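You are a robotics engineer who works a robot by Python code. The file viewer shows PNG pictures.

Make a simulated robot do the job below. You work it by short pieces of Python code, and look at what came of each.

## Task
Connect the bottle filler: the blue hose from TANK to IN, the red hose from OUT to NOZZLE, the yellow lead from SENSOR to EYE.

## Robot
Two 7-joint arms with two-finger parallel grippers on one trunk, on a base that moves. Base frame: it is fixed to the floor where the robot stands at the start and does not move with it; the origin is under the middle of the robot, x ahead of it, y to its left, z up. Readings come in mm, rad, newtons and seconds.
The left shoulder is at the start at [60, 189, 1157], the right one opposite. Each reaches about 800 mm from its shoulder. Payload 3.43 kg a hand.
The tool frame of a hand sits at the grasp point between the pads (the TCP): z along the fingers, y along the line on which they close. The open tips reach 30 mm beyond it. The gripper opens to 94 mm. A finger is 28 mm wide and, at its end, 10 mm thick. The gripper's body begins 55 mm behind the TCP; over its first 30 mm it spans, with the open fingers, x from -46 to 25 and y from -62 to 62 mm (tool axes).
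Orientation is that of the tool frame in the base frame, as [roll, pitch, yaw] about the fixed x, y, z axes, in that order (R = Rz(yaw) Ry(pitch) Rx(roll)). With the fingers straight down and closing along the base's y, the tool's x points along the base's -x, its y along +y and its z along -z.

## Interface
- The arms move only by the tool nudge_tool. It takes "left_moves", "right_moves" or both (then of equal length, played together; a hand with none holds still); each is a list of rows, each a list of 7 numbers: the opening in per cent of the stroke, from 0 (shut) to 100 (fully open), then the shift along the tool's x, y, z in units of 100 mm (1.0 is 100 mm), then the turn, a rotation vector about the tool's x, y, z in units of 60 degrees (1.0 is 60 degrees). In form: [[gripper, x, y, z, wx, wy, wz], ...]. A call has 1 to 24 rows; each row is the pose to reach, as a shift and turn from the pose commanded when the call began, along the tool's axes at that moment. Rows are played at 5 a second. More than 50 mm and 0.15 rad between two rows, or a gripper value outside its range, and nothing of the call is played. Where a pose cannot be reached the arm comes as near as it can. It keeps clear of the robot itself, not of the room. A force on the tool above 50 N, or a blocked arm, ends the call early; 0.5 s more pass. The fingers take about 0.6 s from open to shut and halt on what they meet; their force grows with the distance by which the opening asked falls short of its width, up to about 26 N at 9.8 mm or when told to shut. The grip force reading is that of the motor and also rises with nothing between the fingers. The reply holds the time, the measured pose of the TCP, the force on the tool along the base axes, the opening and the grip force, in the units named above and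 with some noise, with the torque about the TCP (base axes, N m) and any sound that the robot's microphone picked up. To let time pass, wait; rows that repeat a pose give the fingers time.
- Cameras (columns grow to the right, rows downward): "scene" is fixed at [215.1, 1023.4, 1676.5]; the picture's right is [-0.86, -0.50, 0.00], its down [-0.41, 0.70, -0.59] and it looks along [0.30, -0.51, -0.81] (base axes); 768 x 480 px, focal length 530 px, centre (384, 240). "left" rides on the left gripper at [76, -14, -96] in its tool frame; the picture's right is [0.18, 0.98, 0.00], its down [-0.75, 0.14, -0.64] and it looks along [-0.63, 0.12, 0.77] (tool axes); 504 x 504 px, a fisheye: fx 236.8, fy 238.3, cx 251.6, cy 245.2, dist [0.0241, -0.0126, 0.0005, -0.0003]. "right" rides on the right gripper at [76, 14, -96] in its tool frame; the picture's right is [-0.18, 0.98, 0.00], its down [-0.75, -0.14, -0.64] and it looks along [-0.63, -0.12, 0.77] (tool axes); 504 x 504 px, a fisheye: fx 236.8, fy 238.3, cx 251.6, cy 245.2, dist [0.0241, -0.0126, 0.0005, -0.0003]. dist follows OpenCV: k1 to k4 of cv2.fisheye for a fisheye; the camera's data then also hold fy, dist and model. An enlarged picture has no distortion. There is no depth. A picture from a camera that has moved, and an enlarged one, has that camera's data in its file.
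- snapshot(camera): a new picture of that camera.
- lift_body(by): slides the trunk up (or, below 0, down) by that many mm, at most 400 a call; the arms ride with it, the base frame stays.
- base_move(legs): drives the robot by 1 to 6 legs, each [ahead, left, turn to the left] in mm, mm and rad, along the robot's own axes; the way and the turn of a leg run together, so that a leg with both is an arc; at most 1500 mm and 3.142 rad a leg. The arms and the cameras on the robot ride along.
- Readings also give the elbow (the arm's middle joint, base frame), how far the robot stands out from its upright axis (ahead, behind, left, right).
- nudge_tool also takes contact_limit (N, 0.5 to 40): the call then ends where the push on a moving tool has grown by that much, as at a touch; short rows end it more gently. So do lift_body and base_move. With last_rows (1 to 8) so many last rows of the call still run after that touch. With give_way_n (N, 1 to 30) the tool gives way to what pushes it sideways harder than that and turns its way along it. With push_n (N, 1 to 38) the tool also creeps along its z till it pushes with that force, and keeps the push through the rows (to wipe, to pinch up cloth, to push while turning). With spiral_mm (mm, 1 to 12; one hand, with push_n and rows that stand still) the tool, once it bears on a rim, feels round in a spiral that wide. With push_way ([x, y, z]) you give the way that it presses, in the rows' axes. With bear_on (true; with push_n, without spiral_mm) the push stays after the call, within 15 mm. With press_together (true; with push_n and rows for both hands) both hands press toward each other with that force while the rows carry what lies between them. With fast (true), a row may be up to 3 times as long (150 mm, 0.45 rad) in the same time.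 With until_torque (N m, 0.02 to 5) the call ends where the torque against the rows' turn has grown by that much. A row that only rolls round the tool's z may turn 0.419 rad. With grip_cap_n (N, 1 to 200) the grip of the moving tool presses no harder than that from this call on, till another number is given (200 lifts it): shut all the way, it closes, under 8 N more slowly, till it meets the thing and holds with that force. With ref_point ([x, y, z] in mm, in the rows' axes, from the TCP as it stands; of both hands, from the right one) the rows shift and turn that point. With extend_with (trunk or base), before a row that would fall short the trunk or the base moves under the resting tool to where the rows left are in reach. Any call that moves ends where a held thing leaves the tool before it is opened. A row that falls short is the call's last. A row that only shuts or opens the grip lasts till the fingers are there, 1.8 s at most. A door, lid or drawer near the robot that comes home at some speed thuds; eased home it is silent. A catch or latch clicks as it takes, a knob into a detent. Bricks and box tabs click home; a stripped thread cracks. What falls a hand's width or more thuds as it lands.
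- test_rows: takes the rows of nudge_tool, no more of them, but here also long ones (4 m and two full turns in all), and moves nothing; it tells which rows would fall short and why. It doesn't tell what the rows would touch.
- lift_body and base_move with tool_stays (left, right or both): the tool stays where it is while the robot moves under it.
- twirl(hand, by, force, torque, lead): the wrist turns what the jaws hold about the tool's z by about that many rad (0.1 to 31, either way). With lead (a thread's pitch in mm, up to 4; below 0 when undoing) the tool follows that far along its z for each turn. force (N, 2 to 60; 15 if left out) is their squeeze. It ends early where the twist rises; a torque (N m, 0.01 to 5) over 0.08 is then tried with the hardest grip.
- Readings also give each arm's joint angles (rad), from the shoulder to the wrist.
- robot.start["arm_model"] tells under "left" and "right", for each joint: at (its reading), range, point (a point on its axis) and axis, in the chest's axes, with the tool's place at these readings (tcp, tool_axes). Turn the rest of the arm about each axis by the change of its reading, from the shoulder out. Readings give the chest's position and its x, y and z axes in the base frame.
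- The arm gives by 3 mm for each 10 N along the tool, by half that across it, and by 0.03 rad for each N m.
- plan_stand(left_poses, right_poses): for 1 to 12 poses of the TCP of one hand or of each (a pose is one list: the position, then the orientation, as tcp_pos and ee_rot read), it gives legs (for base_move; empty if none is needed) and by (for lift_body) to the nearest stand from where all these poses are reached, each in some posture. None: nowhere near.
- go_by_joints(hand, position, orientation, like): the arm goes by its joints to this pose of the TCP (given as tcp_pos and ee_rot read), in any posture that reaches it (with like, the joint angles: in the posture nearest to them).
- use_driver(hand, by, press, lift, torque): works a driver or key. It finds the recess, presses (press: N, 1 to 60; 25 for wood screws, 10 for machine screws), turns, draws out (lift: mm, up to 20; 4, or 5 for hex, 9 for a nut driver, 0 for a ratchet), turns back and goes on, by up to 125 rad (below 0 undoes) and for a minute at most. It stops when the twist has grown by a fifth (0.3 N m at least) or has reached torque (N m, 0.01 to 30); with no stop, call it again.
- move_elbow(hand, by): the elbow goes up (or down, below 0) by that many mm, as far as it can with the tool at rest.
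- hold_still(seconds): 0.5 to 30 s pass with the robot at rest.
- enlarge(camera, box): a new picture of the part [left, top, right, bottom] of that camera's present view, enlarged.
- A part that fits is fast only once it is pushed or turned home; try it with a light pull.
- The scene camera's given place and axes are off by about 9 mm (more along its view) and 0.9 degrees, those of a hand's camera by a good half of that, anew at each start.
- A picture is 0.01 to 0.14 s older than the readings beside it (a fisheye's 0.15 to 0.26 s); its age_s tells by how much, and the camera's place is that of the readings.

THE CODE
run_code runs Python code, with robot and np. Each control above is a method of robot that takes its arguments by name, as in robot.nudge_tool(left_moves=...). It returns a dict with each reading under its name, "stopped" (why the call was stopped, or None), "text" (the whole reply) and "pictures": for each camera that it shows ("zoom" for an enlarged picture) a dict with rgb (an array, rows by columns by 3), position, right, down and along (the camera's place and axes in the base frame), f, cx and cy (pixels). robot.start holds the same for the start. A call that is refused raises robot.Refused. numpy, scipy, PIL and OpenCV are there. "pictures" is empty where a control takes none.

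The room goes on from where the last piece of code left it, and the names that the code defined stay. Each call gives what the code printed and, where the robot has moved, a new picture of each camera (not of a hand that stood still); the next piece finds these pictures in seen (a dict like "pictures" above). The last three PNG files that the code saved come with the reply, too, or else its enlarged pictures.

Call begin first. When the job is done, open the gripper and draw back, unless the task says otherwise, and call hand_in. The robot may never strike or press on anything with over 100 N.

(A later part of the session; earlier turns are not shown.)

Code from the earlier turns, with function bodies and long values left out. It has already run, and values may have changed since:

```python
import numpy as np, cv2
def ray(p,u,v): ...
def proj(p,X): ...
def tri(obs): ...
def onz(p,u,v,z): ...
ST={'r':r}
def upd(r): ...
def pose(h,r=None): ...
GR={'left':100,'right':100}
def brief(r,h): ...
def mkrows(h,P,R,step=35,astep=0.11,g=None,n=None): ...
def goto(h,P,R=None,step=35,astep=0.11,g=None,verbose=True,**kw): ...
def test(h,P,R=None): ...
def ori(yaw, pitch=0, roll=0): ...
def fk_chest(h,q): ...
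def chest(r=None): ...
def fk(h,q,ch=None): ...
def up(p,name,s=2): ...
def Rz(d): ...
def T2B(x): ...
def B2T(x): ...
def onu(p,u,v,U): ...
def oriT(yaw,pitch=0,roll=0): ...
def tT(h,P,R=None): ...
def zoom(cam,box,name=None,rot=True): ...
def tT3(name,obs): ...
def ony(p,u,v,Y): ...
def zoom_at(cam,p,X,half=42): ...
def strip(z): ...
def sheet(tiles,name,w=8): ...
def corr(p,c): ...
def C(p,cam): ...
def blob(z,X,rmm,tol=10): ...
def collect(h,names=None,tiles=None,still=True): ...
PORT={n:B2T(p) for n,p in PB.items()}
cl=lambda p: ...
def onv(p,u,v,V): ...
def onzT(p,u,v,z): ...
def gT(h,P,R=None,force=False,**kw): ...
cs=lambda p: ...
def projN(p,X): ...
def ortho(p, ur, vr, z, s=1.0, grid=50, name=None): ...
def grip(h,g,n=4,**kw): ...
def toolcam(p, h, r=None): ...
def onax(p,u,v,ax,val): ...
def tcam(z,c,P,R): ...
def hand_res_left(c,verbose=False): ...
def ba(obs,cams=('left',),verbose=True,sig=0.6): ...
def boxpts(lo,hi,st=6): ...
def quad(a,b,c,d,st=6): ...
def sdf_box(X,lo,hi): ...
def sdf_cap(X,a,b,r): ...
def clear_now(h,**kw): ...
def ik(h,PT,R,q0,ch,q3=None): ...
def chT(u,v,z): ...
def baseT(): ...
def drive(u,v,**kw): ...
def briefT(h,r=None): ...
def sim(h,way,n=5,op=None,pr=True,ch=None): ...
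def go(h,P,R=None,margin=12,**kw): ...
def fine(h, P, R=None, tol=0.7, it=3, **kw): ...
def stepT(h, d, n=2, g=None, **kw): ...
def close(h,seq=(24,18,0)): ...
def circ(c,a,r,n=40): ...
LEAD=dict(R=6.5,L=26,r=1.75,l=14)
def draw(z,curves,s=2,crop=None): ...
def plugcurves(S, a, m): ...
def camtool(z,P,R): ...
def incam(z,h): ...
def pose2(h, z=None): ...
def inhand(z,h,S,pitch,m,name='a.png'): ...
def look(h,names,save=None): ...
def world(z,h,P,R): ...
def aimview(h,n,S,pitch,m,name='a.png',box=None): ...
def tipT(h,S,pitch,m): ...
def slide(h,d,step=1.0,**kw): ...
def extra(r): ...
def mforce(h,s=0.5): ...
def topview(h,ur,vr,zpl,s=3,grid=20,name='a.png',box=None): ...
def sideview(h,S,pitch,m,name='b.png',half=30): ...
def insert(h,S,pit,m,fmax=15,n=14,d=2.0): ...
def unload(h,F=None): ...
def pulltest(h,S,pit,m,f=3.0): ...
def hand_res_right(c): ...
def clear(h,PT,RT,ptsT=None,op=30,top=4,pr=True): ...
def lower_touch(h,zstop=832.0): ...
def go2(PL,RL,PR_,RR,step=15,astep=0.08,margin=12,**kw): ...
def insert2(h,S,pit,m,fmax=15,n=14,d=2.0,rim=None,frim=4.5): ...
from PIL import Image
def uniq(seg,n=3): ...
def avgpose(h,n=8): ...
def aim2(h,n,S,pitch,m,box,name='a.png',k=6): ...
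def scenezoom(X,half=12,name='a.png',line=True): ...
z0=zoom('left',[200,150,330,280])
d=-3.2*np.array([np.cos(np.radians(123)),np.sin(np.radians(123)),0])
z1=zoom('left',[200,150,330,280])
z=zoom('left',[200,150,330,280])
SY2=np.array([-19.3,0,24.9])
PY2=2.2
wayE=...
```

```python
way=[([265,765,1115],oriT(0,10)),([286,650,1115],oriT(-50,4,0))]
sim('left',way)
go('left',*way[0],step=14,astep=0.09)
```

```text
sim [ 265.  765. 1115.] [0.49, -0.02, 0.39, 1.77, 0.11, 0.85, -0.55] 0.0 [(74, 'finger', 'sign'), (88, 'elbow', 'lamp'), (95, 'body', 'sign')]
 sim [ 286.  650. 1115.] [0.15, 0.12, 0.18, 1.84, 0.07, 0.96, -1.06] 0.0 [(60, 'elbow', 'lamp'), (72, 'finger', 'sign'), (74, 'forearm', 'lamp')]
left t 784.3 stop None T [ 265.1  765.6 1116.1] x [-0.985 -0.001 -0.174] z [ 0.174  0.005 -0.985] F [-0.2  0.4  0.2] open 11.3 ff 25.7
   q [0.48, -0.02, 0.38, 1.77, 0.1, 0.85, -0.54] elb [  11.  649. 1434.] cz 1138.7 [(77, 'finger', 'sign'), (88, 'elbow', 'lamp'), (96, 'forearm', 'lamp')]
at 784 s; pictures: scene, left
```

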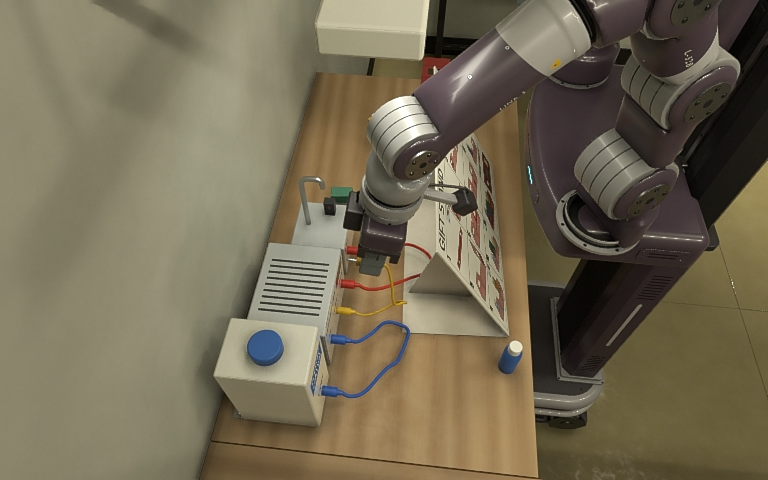

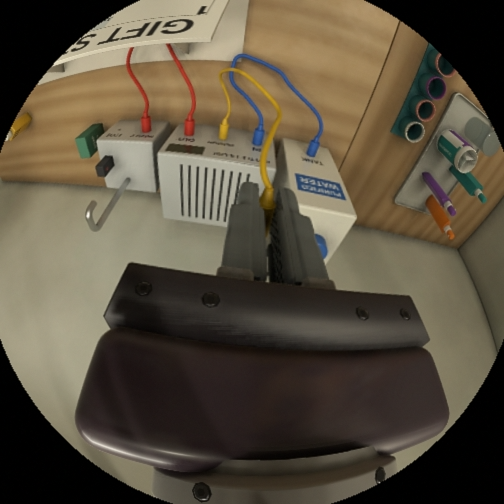

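```python
way=[([288,660,1105],oriT(-45,7)),([292,570,1065],oriT(-76,3)),([292,535,1000],oriT(-78,2))]
sim('left',way)
for P,R in way:
    go('left',P,R,step=12,astep=0.09)
    print(mforce('left'))
```

```text
sim [ 288.  660. 1105.] [0.2, 0.02, 0.39, 1.75, 0.13, 0.92, -1.06] 0.0 [(69, 'elbow', 'lamp'), (73, 'finger', 'sign'), (85, 'forearm', 'lamp')]
 sim [ 292.  570. 1065.] [-0.08, 0.1, 0.44, 1.73, 0.07, 0.86, -1.29] 0.0 [(63, 'finger', 'faucet'), (67, 'elbow', 'lamp'), (68, 'body', 'sign')]
 sim [ 292.  535. 1000.] [-0.18, 0.2, 0.52, 1.72, 0.05, 0.68, -1.22] 0.0 [(42, 'body', 'sign'), (46, 'body', 'faucet'), (46, 'cam', 'sign')]
left t 787.1 stop None T [ 289.8  659.  1104.3] x [-0.7    0.704 -0.121] z [ 0.085 -0.086 -0.993] F [-0.4  0.1 -0.7] open 11.3 ff 25.7
   q [0.2, 0.02, 0.39, 1.74, 0.13, 0.92, -1.06] elb [  32.  628. 1430.] cz 1138.7 [(68, 'elbow', 'lamp'), (79, 'finger', 'sign'), (84, 'forearm', 'lamp')]
[ 0.058 -0.159 -0.41 ]
left t 789.9 stop None T [ 293.   571.  1065.2] x [-0.248  0.968 -0.05 ] z [ 0.016 -0.048 -0.999] F [-0.4  0.8 -1.5] open 11.3 ff 26.1
   q [-0.08, 0.09, 0.44, 1.74, 0.06, 0.86, -1.28] elb [  60.  598. 1417.] cz 1138.8 [(62, 'finger', 'faucet'), (68, 'body', 'sign'), (68, 'elbow', 'lamp')]
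[-0.062 -0.015  0.01 ]
left t 792.7 stop None T [291.9 535.2 998.5] x [-0.205  0.978 -0.034] z [ 0.005 -0.034 -0.999] F [-0.8 -0.6  0.7] open 11.3 ff 26.0
   q [-0.19, 0.2, 0.52, 1.73, 0.05, 0.68, -1.22] elb [  95.  577. 1391.] cz 1138.8 [(42, 'body', 'sign'), (45, 'body', 'faucet'), (45, 'cam', 'sign')]
[-0.3    0.161 -0.22 ]
at 793 s; pictures: scene, left
```

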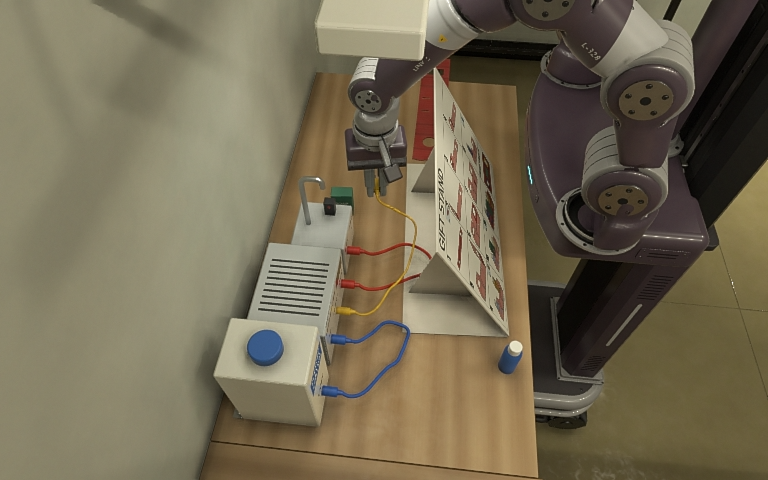

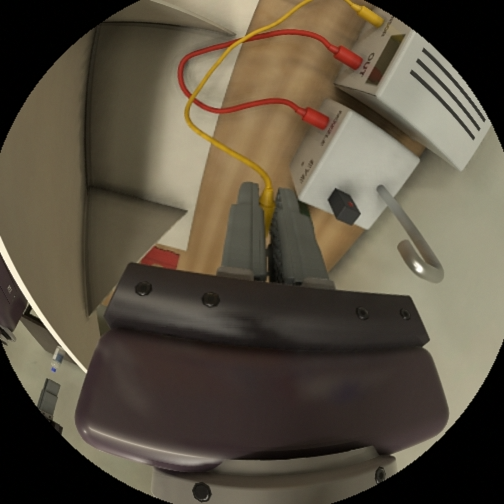

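```python
way=[([296,524,900],oriT(-78,2.2)),([299,522,885],oriT(-40,2.2)),([300,522,878],oriT(0,2.2))]
sim('left',way,n=8)
for P,R in way:
    go('left',P,R,step=10,astep=0.07,contact_limit=6)
    assert not ST['r']['stopped']
fine('left',[300,521.5,875],oriT(0,2.2))
zE=aim2('left','EYE',SY2,PY2,LEAD,[240,230,290,280],'a.png',k=1)
Image.open('a.png').resize((1008,1008),Image.BICUBIC).save('a.png')
sideview('left',SY2,PY2,LEAD);
```

```text
sim [296. 524. 900.] [-0.21, 0.41, 0.64, 1.64, 0.09, 0.43, -1.23] 0.0 [(25, 'finger', 'nozz'), (35, 'body', 'faucet'), (37, 'cam', 'sign')]
 sim [299. 522. 885.] [-0.22, 0.46, 0.64, 1.63, 0.05, 0.38, -0.52] 0.0 [(19, 'finger', 'nozz'), (30, 'body', 'eye'), (30, 'body', 'faucet')]
 sim [300. 522. 878.] [-0.24, 0.48, 0.64, 1.63, -0.02, 0.36, 0.26] 0.0 [(20, 'finger', 'nozz'), (23, 'cam', 'sign'), (28, 'block', 'eye')]
left t 797.8 stop None T [295.2 523.4 900.1] x [-0.205  0.978 -0.035] z [ 0.007 -0.034 -0.999] F [-1.1 -0.4  0. ] open 11.3 ff 25.6
   q [-0.22, 0.41, 0.64, 1.64, 0.08, 0.44, -1.22] elb [ 148.  561. 1334.] cz 1138.8 [(26, 'finger', 'nozz'), (36, 'body', 'faucet'), (40, 'body', 'eye')]
left t 800.3 stop None T [298.9 523.5 886. ] x [-0.764  0.644 -0.04 ] z [ 0.031 -0.025 -0.999] F [-0.2 -0.5  0.3] open 11.2 ff 25.7
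   q [-0.22, 0.45, 0.64, 1.64, 0.05, 0.38, -0.52] elb [ 156.  558. 1324.] cz 1138.8 [(20, 'finger', 'nozz'), (30, 'body', 'faucet'), (31, 'cam', 'sign')]
left t 802.9 stop None T [300.3 519.5 877.9] x [-0.999 -0.    -0.038] z [ 0.038 -0.002 -0.999] F [-0.3  0.8 -0.1] open 11.2 ff 25.6
   q [-0.24, 0.48, 0.64, 1.63, -0.02, 0.36, 0.26] elb [ 159.  553. 1319.] cz 1138.8 [(25, 'cam', 'sign'), (29, 'block', 'eye'), (29, 'finger', 'nozz')]
left t 804.4 stop None T [300.6 523.  875.3] x [-0.999  0.004 -0.037] z [ 0.037 -0.003 -0.999] F [-0.3 -0.1  0. ] open 11.2 ff 26.2
   q [-0.24, 0.48, 0.64, 1.62, -0.02, 0.36, 0.26] elb [ 160.  553. 1317.] cz 1138.8 [(27, 'cam', 'sign'), (28, 'block', 'eye'), (29, 'finger', 'nozz')]
raw [300.64 523.   875.2 ] [0. 0. 0.] p2 [300.52 523.06 875.17] [0. 0. 0.]
tip [334.74 522.97 851.01] port-tip [ 9.56 10.61 -1.71] port px [260.6 274.8]
at 805 s; pictures: scene, left, a.png, b.png
```

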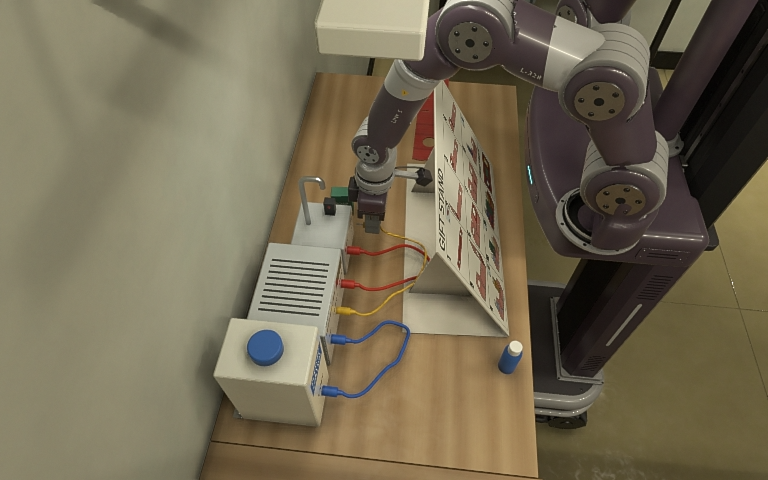

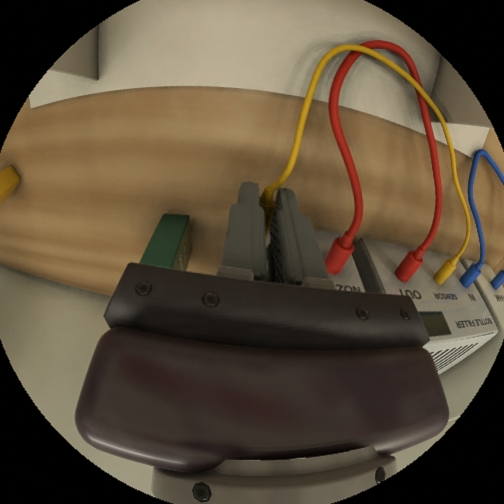

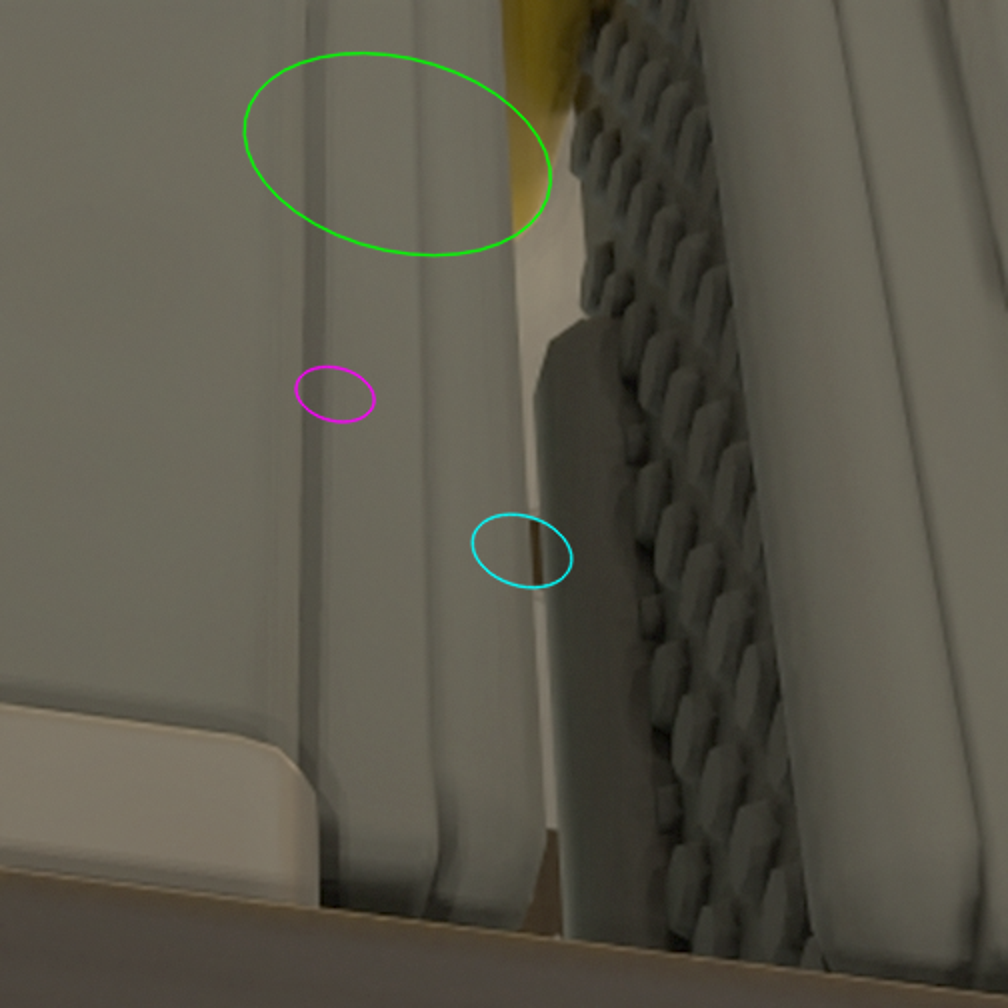

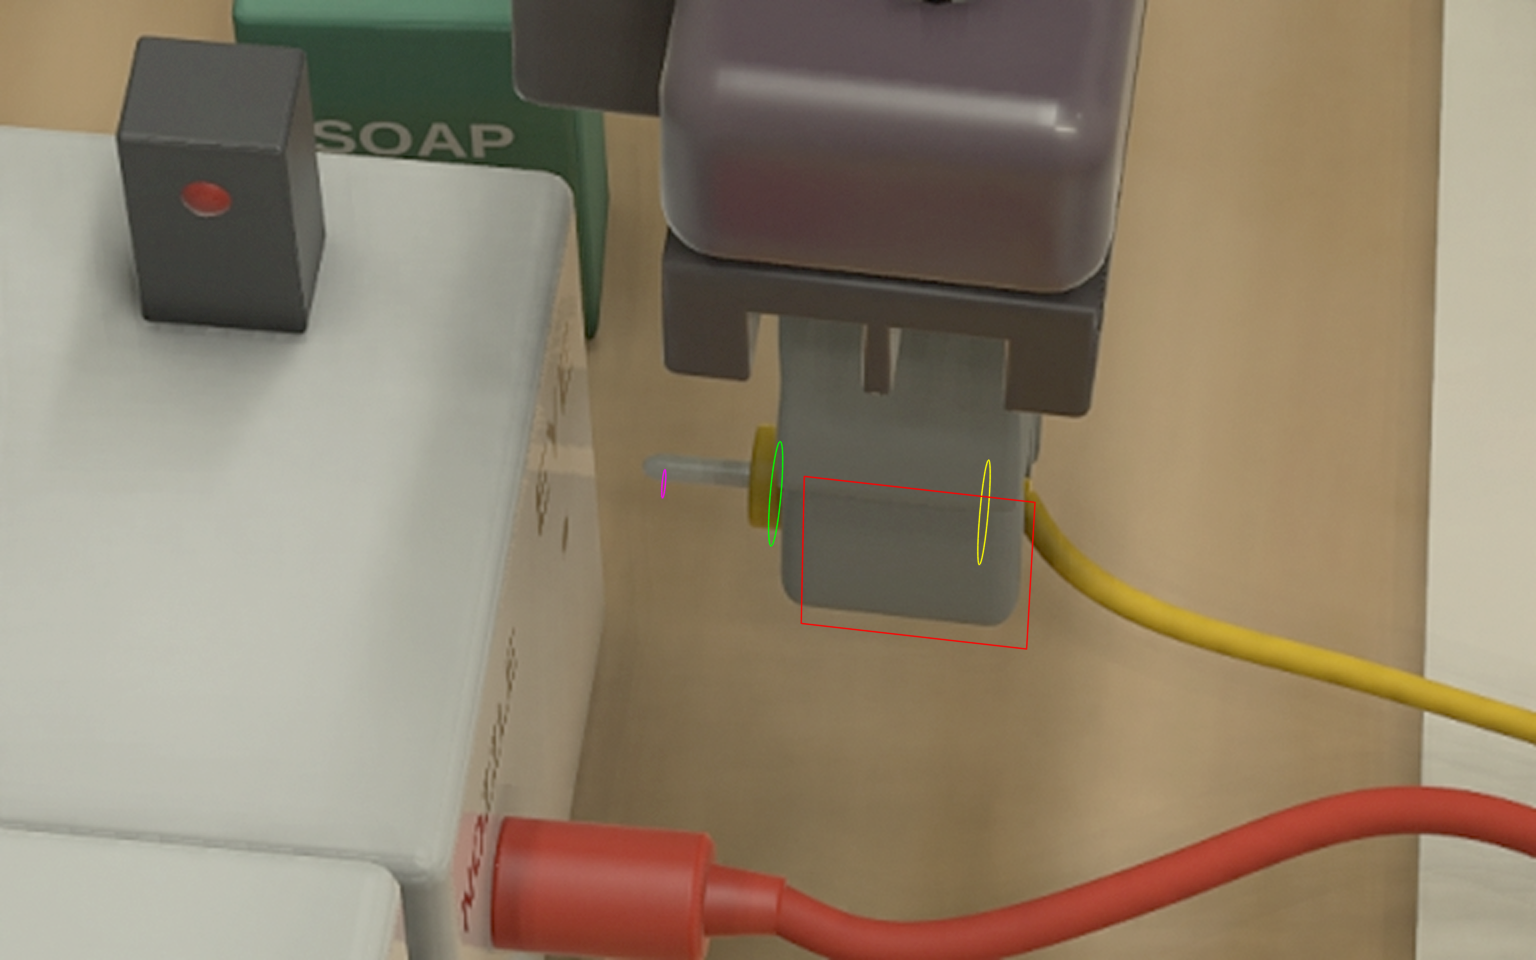

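```python
stepT('left',[4.5,10.8,-0.7],n=3); print(mforce('left')); print(tipT('left',SY2,PY2,LEAD))
z=scenezoom(PORT['EYE']+[-10,0,0],half=14); zz=cs(z); im=z['rgb'].copy()
p0=np.array(proj(zz,T2B(PORT['EYE']))); p1=np.array(proj(zz,T2B(PORT['EYE']+[-30,0,0]))); pv=np.array(proj(zz,T2B(PORT['EYE']+[0,1,0]))); pz=np.array(proj(zz,T2B(PORT['EYE']+[0,0,1])))
print(2*p0,2*(p1-p0)/30,2*(pv-p0),2*(pz-p0))
Image.fromarray(im).resize((im.shape[1]*2,im.shape[0]*2),Image.BICUBIC).save('a.png')
```

```text
[-0.16   0.273 -0.35 ]
[337.893 532.714 850.216]
[621.787 496.509] [16.062  1.415] [-2.316 12.868] [-0.763 -9.743]
at 806 s; pictures: scene, left, a.png
```

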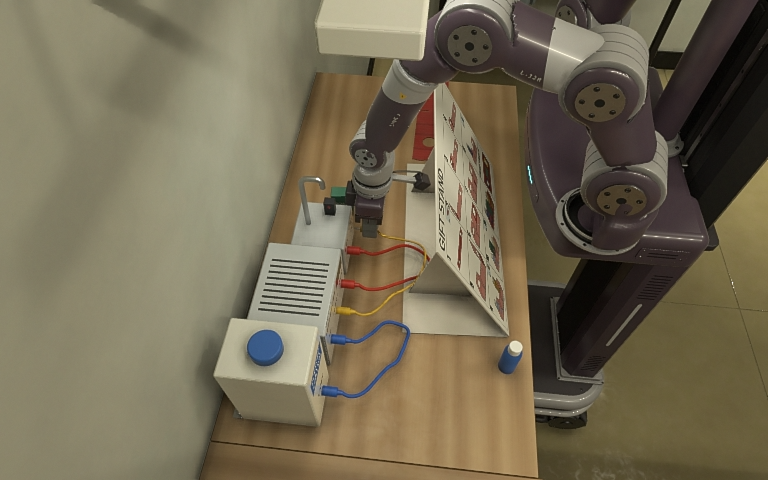

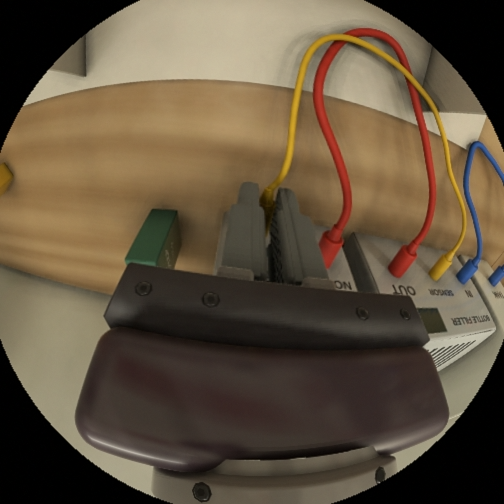

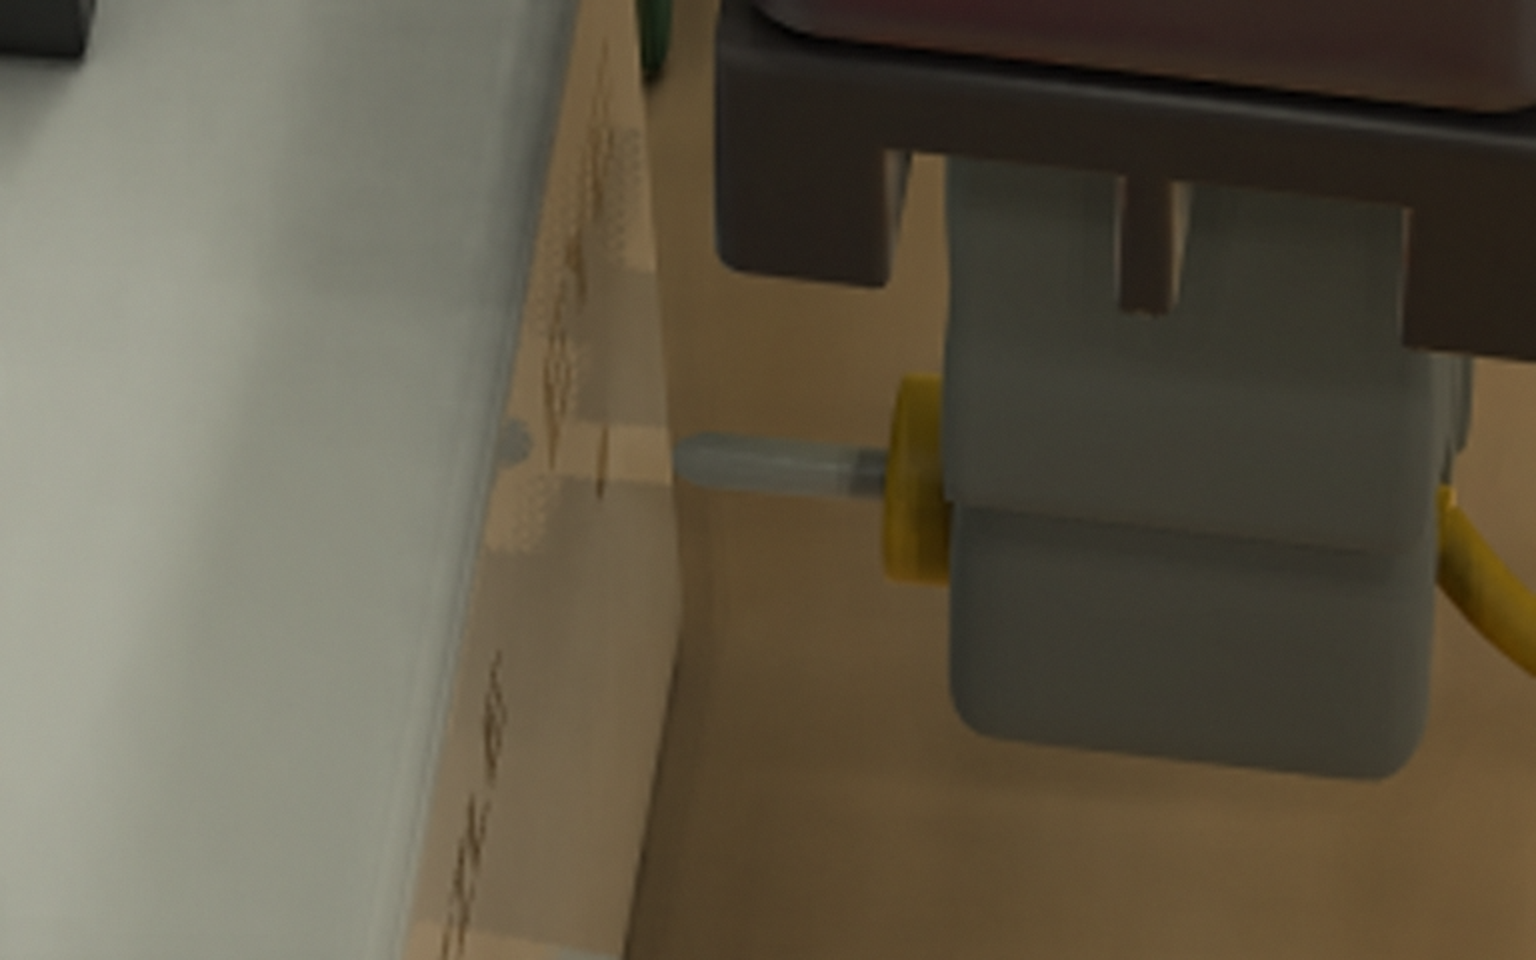

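```python
stepT('left',[1.5,0.45,-0.5],n=2); print(mforce('left')); print(tipT('left',SY2,PY2,LEAD))
F=insert2('left',SY2,PY2,LEAD,fmax=6,n=7,d=1.6,rim=347.5,frim=3.0)
z=scenezoom(PORT['EYE']+[0,0,30],half=30); im=z['rgb']
Image.fromarray(im).resize((im.shape[1]*2,im.shape[0]*2),Image.BICUBIC).save('a.png')
```

```text
[-0.073  0.034 -0.17 ]
[339.277 533.526 849.966]
[341.4 532.6 849.3] [ 0.2  0.4 -0. ]
[341.8 533.  849.9] [-0.7  0.2 -0.3]
[344.6 533.7 850.6] [-0.3  0.   0.8]
[345.7 534.4 850.3] [-2.   0.9  1.4]
[346.8 533.5 850. ] [-2.4  1.3 -0.1]
[348.8 532.7 849.8] [-2.7  0.8 -0.8]
[350.4 533.6 850.2] [-2.6  1.1  1.1]
left t 816.5 stop None T [315.3 533.2 874.5] x [-0.999  0.001 -0.045] z [ 0.045  0.01  -0.999] F [-2.5  0.3  0.4] open 11.2 ff 25.6
   q [-0.21, 0.52, 0.62, 1.58, -0.04, 0.38, 0.25] elb [ 167.  559. 1312.] cz 1138.8 [(14, 'finger', 'nozz'), (15, 'block', 'eye'), (22, 'block', 'faucet')]
at 817 s; pictures: scene, left, a.png
```

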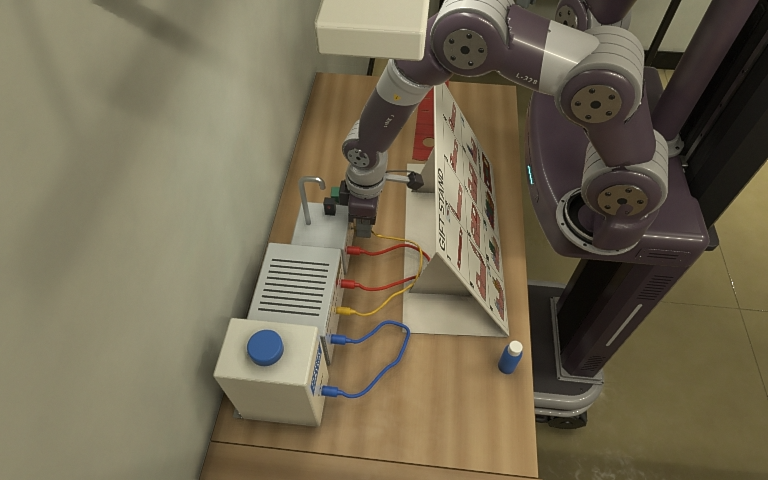

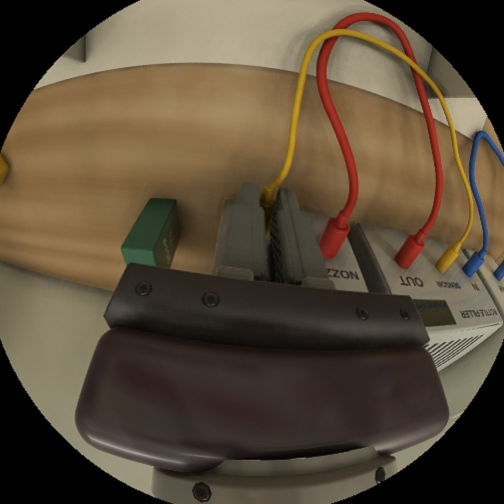

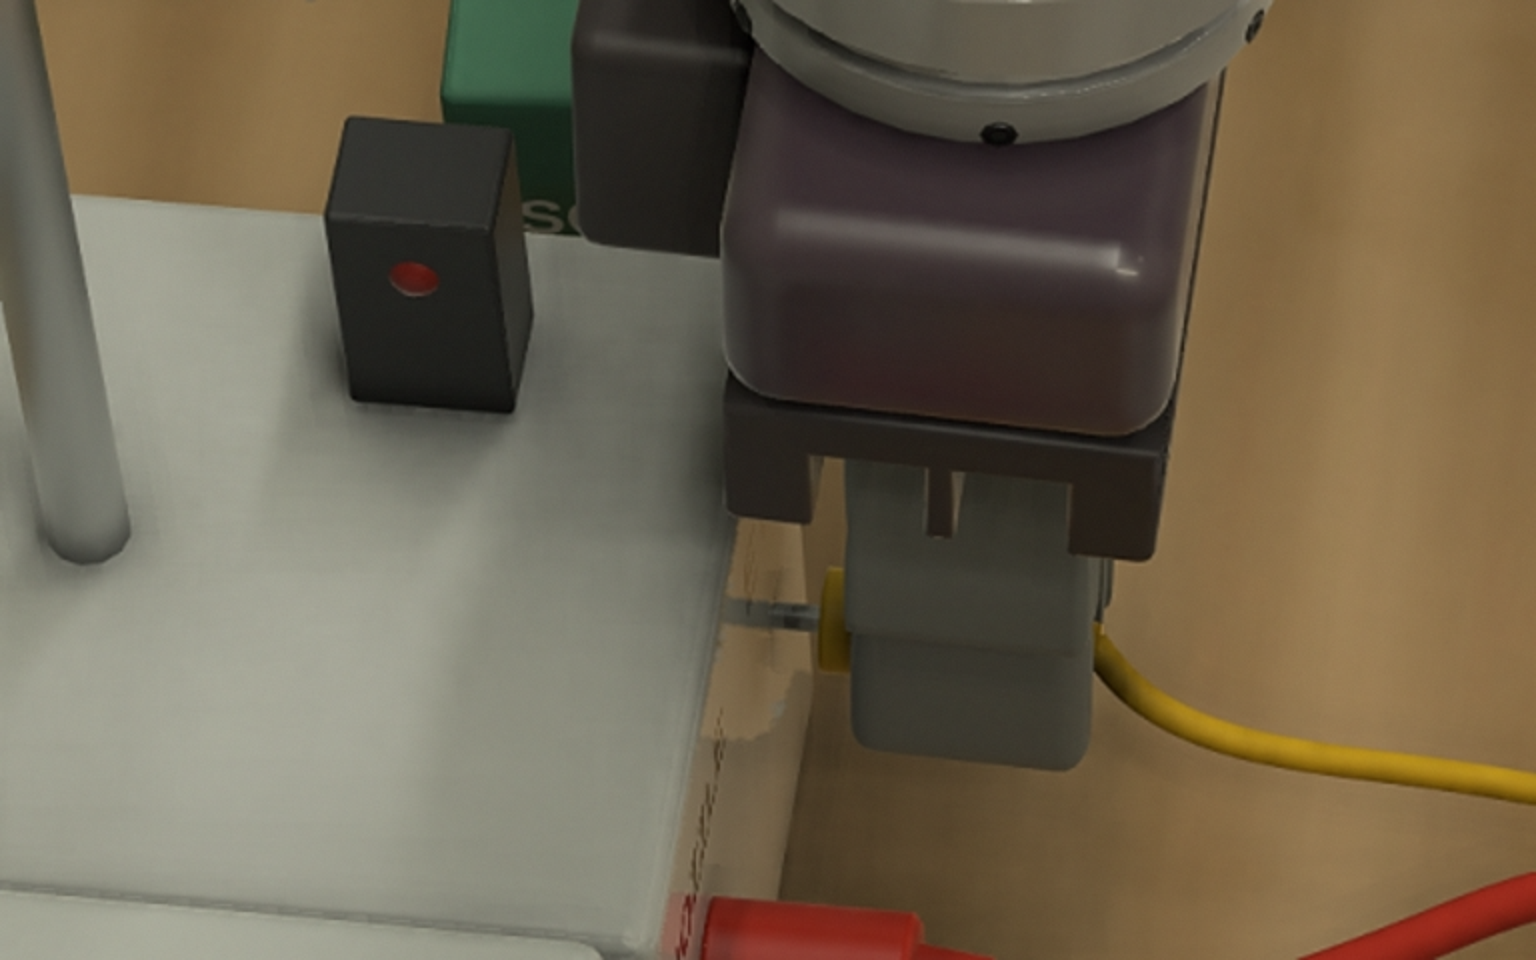

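```python
F=insert2('left',SY2,PY2,LEAD,fmax=11,n=10,d=1.5)
z=scenezoom(PORT['EYE']+[0,0,30],half=30); im=z['rgb']
Image.fromarray(im).resize((im.shape[1]*2,im.shape[0]*2),Image.BICUBIC).save('a.png')
```

```text
[350.4 534.1 849.7] [-4.1  0.4  1. ]
[351.5 532.7 849.6] [-5.8  0.6  1.5]
[352.  534.2 850.2] [-7.1  0.1 -0.8]
[353.5 533.5 849.9] [-9.1 -0.3  2.2]
   text: heard: snap
[355.1 533.4 850.1] [-6.8  0.2 -0.4]
[357.2 533.  850.2] [-7.1  0.1 -0.6]
[357.3 533.  850.2] [-9.5 -0.4 -0.1]
[357.4 533.7 849.7] [-13.   -0.8   0.6]
left t 826.5 stop None T [323.7 532.9 874.7] x [-1.     0.004 -0.025] z [ 0.025  0.001 -1.   ] F [-13.8  -0.2   0.9] open 11.2 ff 25.6
   q [-0.2, 0.55, 0.6, 1.54, -0.02, 0.43, 0.21] elb [ 171.  560. 1307.] cz 1138.2 [(6, 'finger', 'nozz'), (7, 'block', 'eye'), (16, 'block', 'faucet')]
at 827 s; pictures: scene, left, a.png
```

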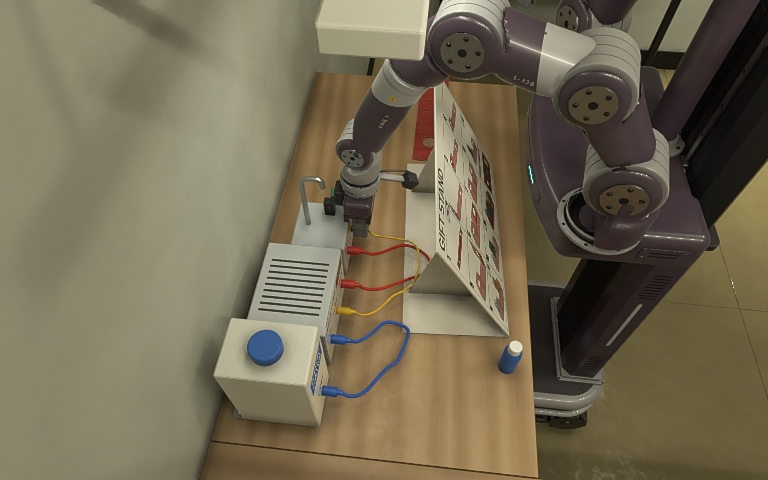

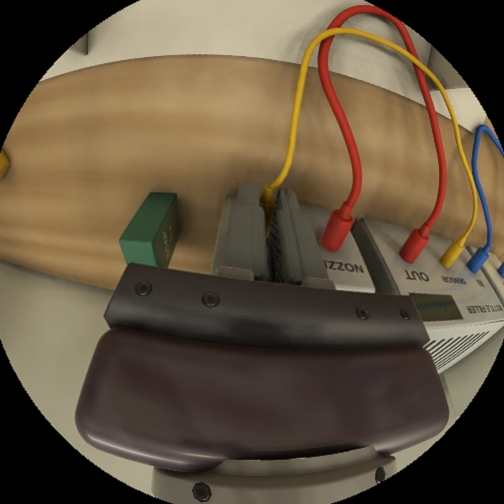

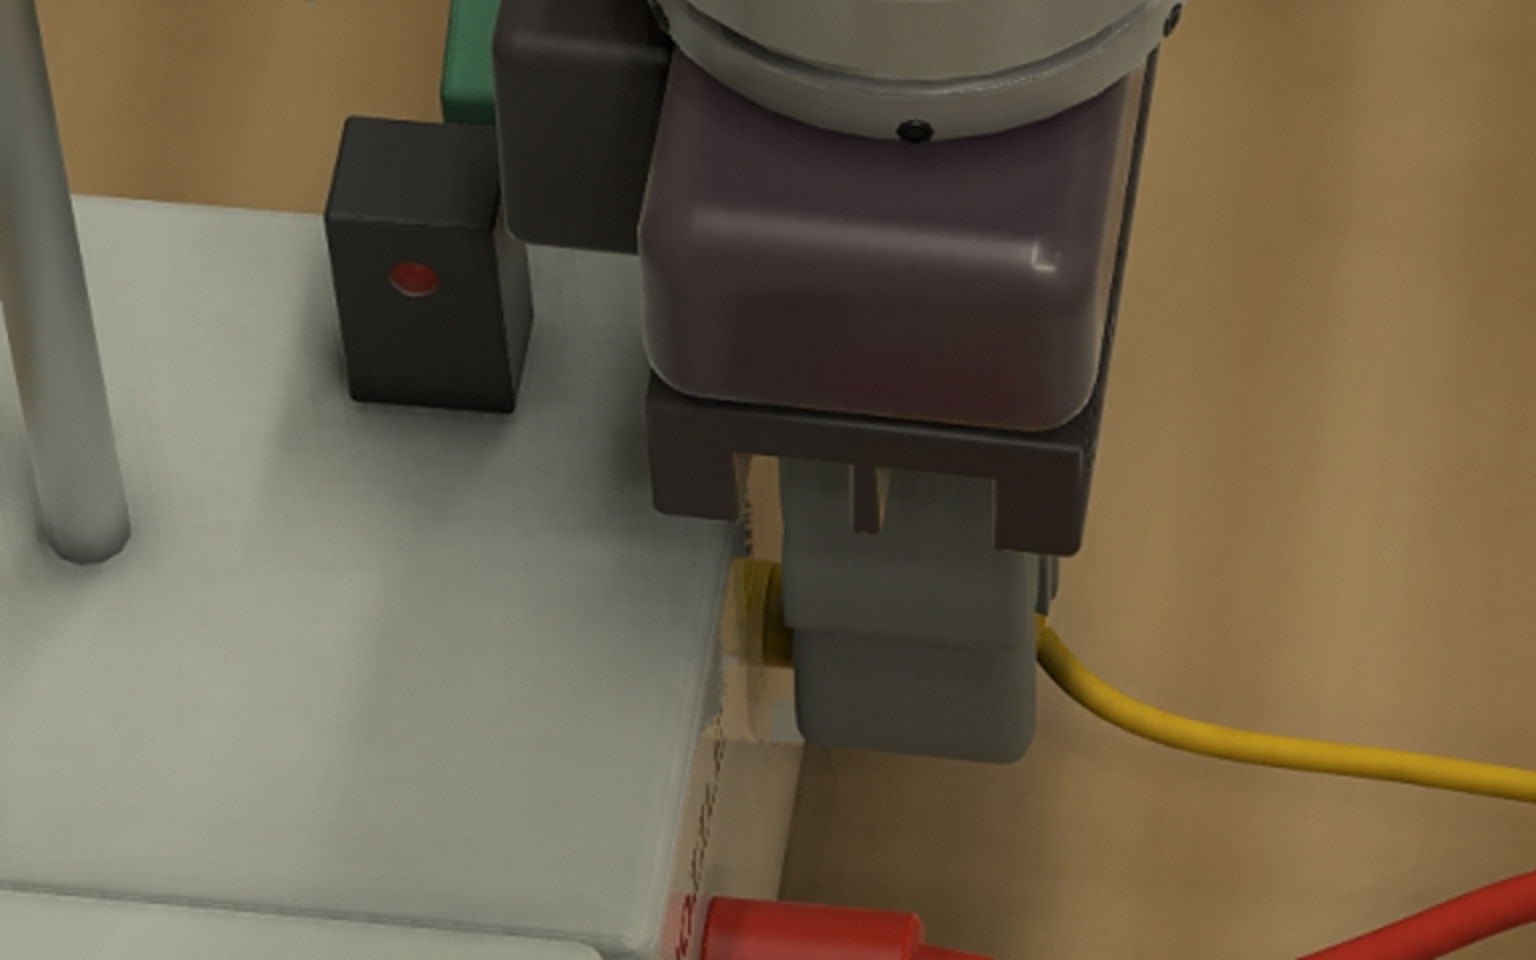

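```python
unload('left')
pulltest('left',SY2,PY2,LEAD,f=2.5)
print(tipT('left',SY2,PY2,LEAD))
grip('left',28,n=5)
z=zoom('left',[200,150,330,280])
Image.fromarray(z['rgb']).resize((1008,1008),Image.BICUBIC).save('b.png')
slide('left',[-8,0,13],step=3,contact_limit=4); briefT('left')
slide('left',[-12,0,11],step=3,contact_limit=4); briefT('left')
```

```text
unload [-6.4 -0.  -0.7]
  unload [-2.3  1.4 -1.1]
  unload [ 0.3  1.9 -1.1]
  unload [ 0.5 -0.9 -0.9]
  pull [357.2 533.3 850.6] [ 2.9 -1.4 -0.8]
  unload [ 1.1 -1.3  2.4]
  unload [1.5 1.1 0.2]
  unload [-1.7  1.1 -0.1]
  unload [ 0.5 -0.8 -1.4]
[357.188 533.238 850.568]
left t 837.0 stop None T [324.  534.4 873.2] x [-0.999  0.003 -0.04 ] z [ 0.04   0.001 -0.999] F [-1.   0.4  0.5] open 25.8 ff 0.1
   q [-0.2, 0.54, 0.61, 1.56, -0.02, 0.4, 0.22] elb [ 171.  561. 1309.] cz 1138.8 [(5, 'finger', 'nozz'), (7, 'block', 'eye'), (17, 'block', 'faucet')]
left t 838.6 stop None T [313.7 533.4 888.3] x [-0.999  0.003 -0.041] z [ 0.041  0.001 -0.999] F [ 0.3 -0.6  0.7] open 25.8 ff 0.0
   q [-0.2, 0.48, 0.61, 1.6, -0.02, 0.41, 0.22] elb [ 160.  562. 1322.] cz 1138.8 [(16, 'finger', 'nozz'), (19, 'block', 'faucet'), (25, 'block', 'eye')]
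left t 840.1 stop None T [301.6 533.4 898. ] x [-0.999  0.003 -0.041] z [ 0.041  0.001 -0.999] F [-0.4  0.4 -0.3] open 25.8 ff 0.2
   q [-0.21, 0.42, 0.62, 1.66, -0.02, 0.4, 0.23] elb [ 150.  562. 1334.] cz 1138.8 [(17, 'cam', 'sign'), (24, 'camarm', 'sign'), (28, 'finger', 'nozz')]
at 840 s; pictures: scene, left, b.png
```

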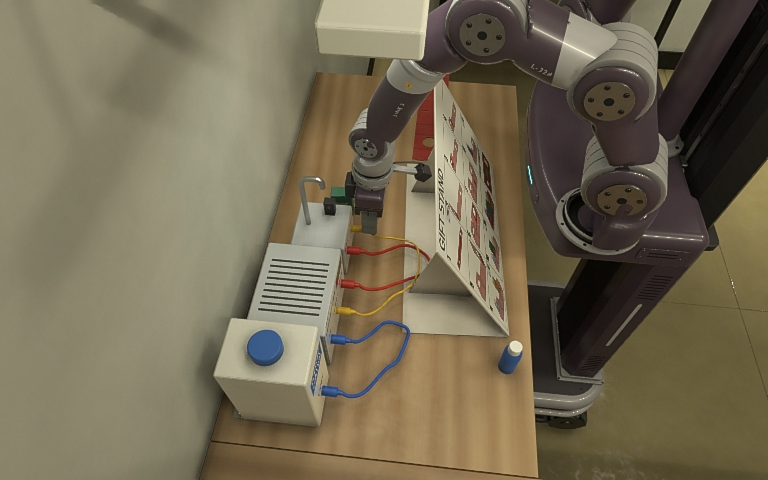

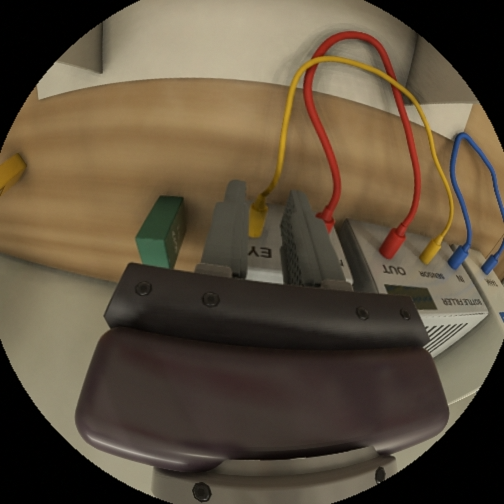

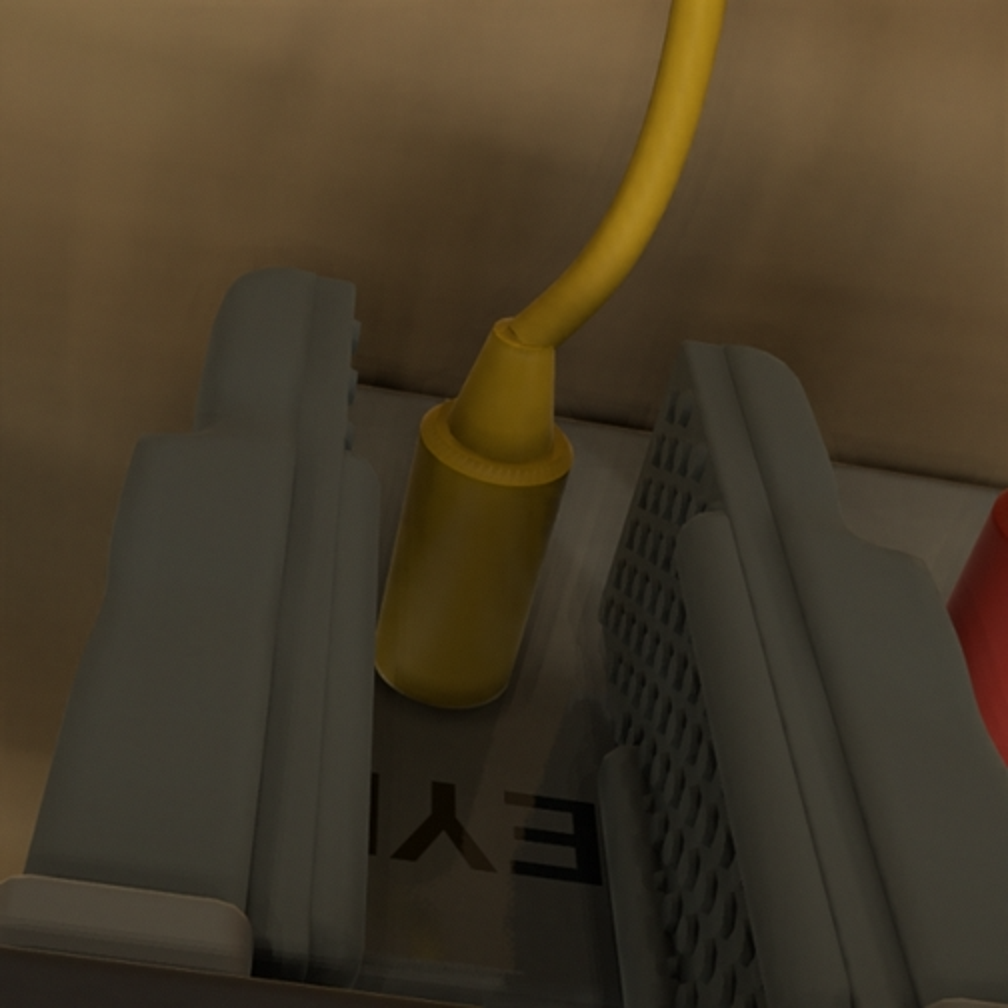

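```python
way=[([299,524,903],oriT(-40,2)),([294,524,910],oriT(-78,2)),([290,532,1000],oriT(-78,2)),([292,570,1065],oriT(-76,3)),([286,660,1105],oriT(-45,7)),([265,765,1115],oriT(0,10)),([150,870,1090],oriT(20,2))]
sim('left',way,n=6)
for i,(P,R) in enumerate(way):
    if i<2:
        go('left',P,R,step=10,astep=0.07,contact_limit=5); assert not ST['r']['stopped']
    else: go('left',P,R,step=14,astep=0.09)
```

```text
sim [299. 524. 903.] [-0.22, 0.41, 0.62, 1.65, 0.04, 0.42, -0.52] 0.0 [(15, 'cam', 'sign'), (19, 'finger', 'nozz'), (22, 'camarm', 'sign')]
 sim [294. 524. 910.] [-0.21, 0.39, 0.63, 1.66, 0.08, 0.45, -1.22] 0.0 [(19, 'finger', 'nozz'), (26, 'cam', 'sign'), (29, 'body', 'faucet')]
 sim [ 290.  532. 1000.] [-0.19, 0.2, 0.52, 1.73, 0.05, 0.68, -1.21] 0.0 [(25, 'finger', 'nozz'), (35, 'cam', 'sign'), (37, 'body', 'faucet')]
 sim [ 292.  570. 1065.] [-0.08, 0.1, 0.44, 1.73, 0.07, 0.86, -1.29] 0.0 [(40, 'body', 'sign'), (50, 'cam', 'sign'), (52, 'finger', 'faucet')]
 sim [ 286.  660. 1105.] [0.21, 0.02, 0.39, 1.76, 0.13, 0.92, -1.07] 0.0 [(58, 'finger', 'faucet'), (62, 'finger', 'sign'), (67, 'elbow', 'lamp')]
 sim [ 265.  765. 1115.] [0.49, -0.01, 0.38, 1.77, 0.11, 0.85, -0.56] 0.0 [(69, 'finger', 'sign'), (74, 'elbow', 'lamp'), (88, 'forearm', 'lamp')]
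 sim [ 150.  870. 1090.] [0.9, 0.01, 0.41, 1.81, 0.02, 0.9, -0.56] 0.0 [(65, 'finger', 'sign'), (95, 'elbow', 'lamp'), (98, 'body', 'sign')]
left t 842.5 stop None T [298.8 524.4 903.5] x [-0.764  0.644 -0.032] z [ 0.026 -0.019 -0.999] F [-0.1 -0.2 -0.5] open 25.8 ff 0.2
   q [-0.22, 0.42, 0.61, 1.66, 0.03, 0.42, -0.5] elb [ 147.  560. 1337.] cz 1138.8 [(19, 'finger', 'nozz'), (22, 'cam', 'sign'), (29, 'body', 'faucet')]
left t 844.9 stop None T [293.7 523.8 909.1] x [-0.209  0.977 -0.033] z [ 0.008 -0.032 -0.999] F [ 0.5 -0.4 -0.1] open 25.8 ff 0.1
   q [-0.22, 0.39, 0.62, 1.66, 0.07, 0.45, -1.2] elb [ 142.  562. 1342.] cz 1138.8 [(24, 'finger', 'nozz'), (37, 'body', 'faucet'), (46, 'finger', 'eye')]
left t 846.7 stop None T [ 290.6  531.  1001.1] x [-0.212  0.977 -0.033] z [ 0.004 -0.033 -0.999] F [0.7 0.6 0.1] open 25.8 ff 0.0
   q [-0.2, 0.2, 0.52, 1.74, 0.05, 0.68, -1.2] elb [  92.  577. 1393.] cz 1139.0 [(40, 'body', 'sign'), (45, 'cam', 'sign'), (49, 'body', 'faucet')]
left t 848.4 stop None T [ 292.   571.2 1065.1] x [-0.241  0.969 -0.056] z [ 0.013 -0.054 -0.998] F [ 0.3 -0.   0.6] open 25.8 ff 0.0
   q [-0.08, 0.1, 0.43, 1.74, 0.07, 0.86, -1.3] elb [  60.  599. 1417.] cz 1139.0 [(56, 'finger', 'faucet'), (63, 'finger', 'sign'), (67, 'elbow', 'lamp')]
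left t 850.2 stop None T [ 285.6  660.9 1104. ] x [-0.702  0.701 -0.126] z [ 0.089 -0.088 -0.992] F [-0.8  0.2  1. ] open 25.8 ff 0.1
   q [0.21, 0.02, 0.39, 1.76, 0.14, 0.91, -1.07] elb [  29.  629. 1431.] cz 1139.0 [(70, 'finger', 'sign'), (71, 'elbow', 'lamp'), (86, 'forearm', 'lamp')]
left t 852.3 stop None T [ 264.5  767.  1115.8] x [-0.985  0.003 -0.17 ] z [ 0.17  -0.001 -0.985] F [ 0.4 -0.2  0.4] open 25.8 ff 0.0
   q [0.48, -0.01, 0.38, 1.77, 0.11, 0.85, -0.55] elb [  11.  650. 1434.] cz 1138.6 [(74, 'finger', 'sign'), (89, 'elbow', 'lamp'), (97, 'forearm', 'lamp')]
left t 855.3 stop None T [ 151.1  868.6 1088.8] x [-0.939 -0.343 -0.036] z [ 0.034  0.011 -0.999] F [-0.4  0.1  0.5] open 25.8 ff 0.1
   q [0.89, 0.0, 0.4, 1.82, 0.02, 0.89, -0.55] elb [  -7.  682. 1430.] cz 1138.6 [(126, 'finger', 'sign'), (131, 'body', 'sign'), (131, 'elbow', 'lamp')]
at 855 s; pictures: scene, left
```

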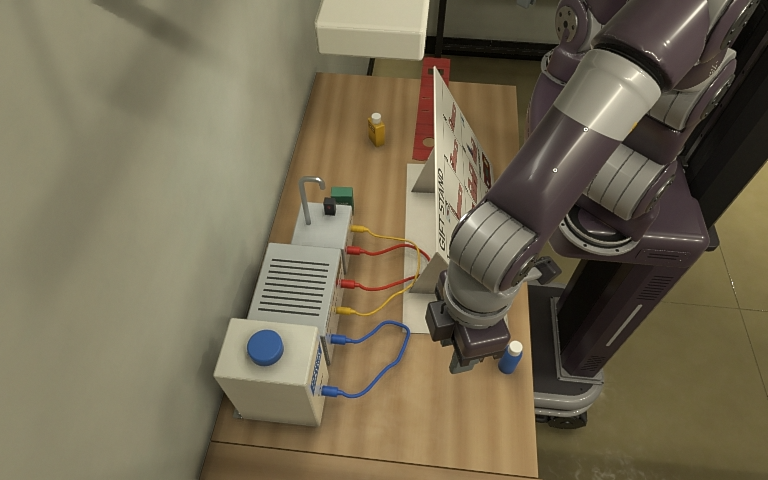

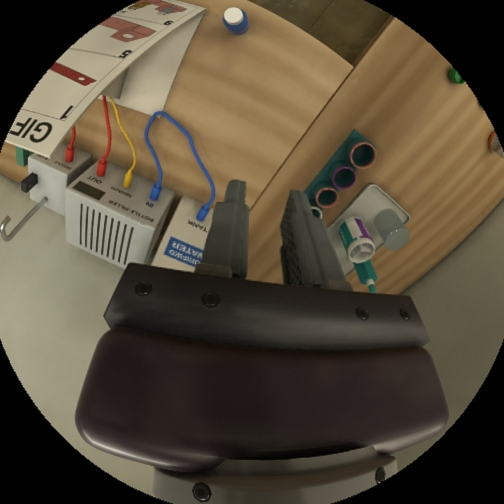

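```python
zl=zoom('left',[40,120,230,260]); 
drive(-290,425)
GR['left']=GR['right']=100
r=upd(robot.nudge_tool(left_moves=[[100,0,0,0,0,0,0]]*4,right_moves=[[100,0,0,0,0,0,0]]*4))
r=upd(robot.hold_still(seconds=3)); print(r['text'][:200])
briefT('left'); briefT('right')
now=robot.snapshot(camera='scene')['pictures']['scene']['rgb']
st=robot.start['pictures']['scene']['rgb']
Image.fromarray(np.hstack([st,now])).save('a.png')
z1=zoom('scene',[315,215,395,300])['rgb']; z2=zoom('scene',[295,295,385,405])['rgb']
print(z1.shape,z2.shape)
Image.fromarray(np.hstack([z1,z2])).save('b.png')
Image.fromarray(zl['rgb']).resize((1008,1008),Image.BICUBIC).save('c.png')
```

```text
base None [-290.   427.3   -0.4] [321.0, 248.0, 500.0, 423.0]
clock: 861.5
left_tcp_pos: [126.7, 681.1, 1088.8]
left_ee_rot: [-3.14, 0.034, -2.362]
left_force: [0.8, -0.2, -0.1]
left_mean force: [-0.08, 0.04, 0.04]
left_wrist_torque: [0.03, 0.02, 0.0]
left_openi
left t 861.5 stop None T [  -9.4  870.1 1088.8] x [-0.941 -0.338 -0.034] z [ 0.033  0.01  -0.999] F [ 0.6 -0.5 -0.1] open 94.1 ff 0.1
   q [0.89, 0.0, 0.4, 1.82, 0.02, 0.89, -0.55] elb [-169.  684. 1431.] cz 1139.1 [(174, 'finger', 'sign'), (178, 'finger', 'bbottle'), (201, 'body', 'sign')]
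right t 861.5 stop None T [-138.3   52.7 1084. ] x [-0.767  0.641 -0.004] z [-0.001 -0.008 -1.   ] F [ 0.4  0.1 -0.3] open 94.0 ff 0.1
   q [1.1, -0.33, 0.32, 2.34, -0.0, 0.81, -0.4] elb [-238.  250. 1449.] cz 1139.1 [(327, 'finger', 'sign'), (356, 'body', 'sign'), (363, 'upper', 'sign')]
(480, 768, 3) (480, 768, 3)
at 862 s; pictures: scene, right, left, a.png, b.png, c.png
```

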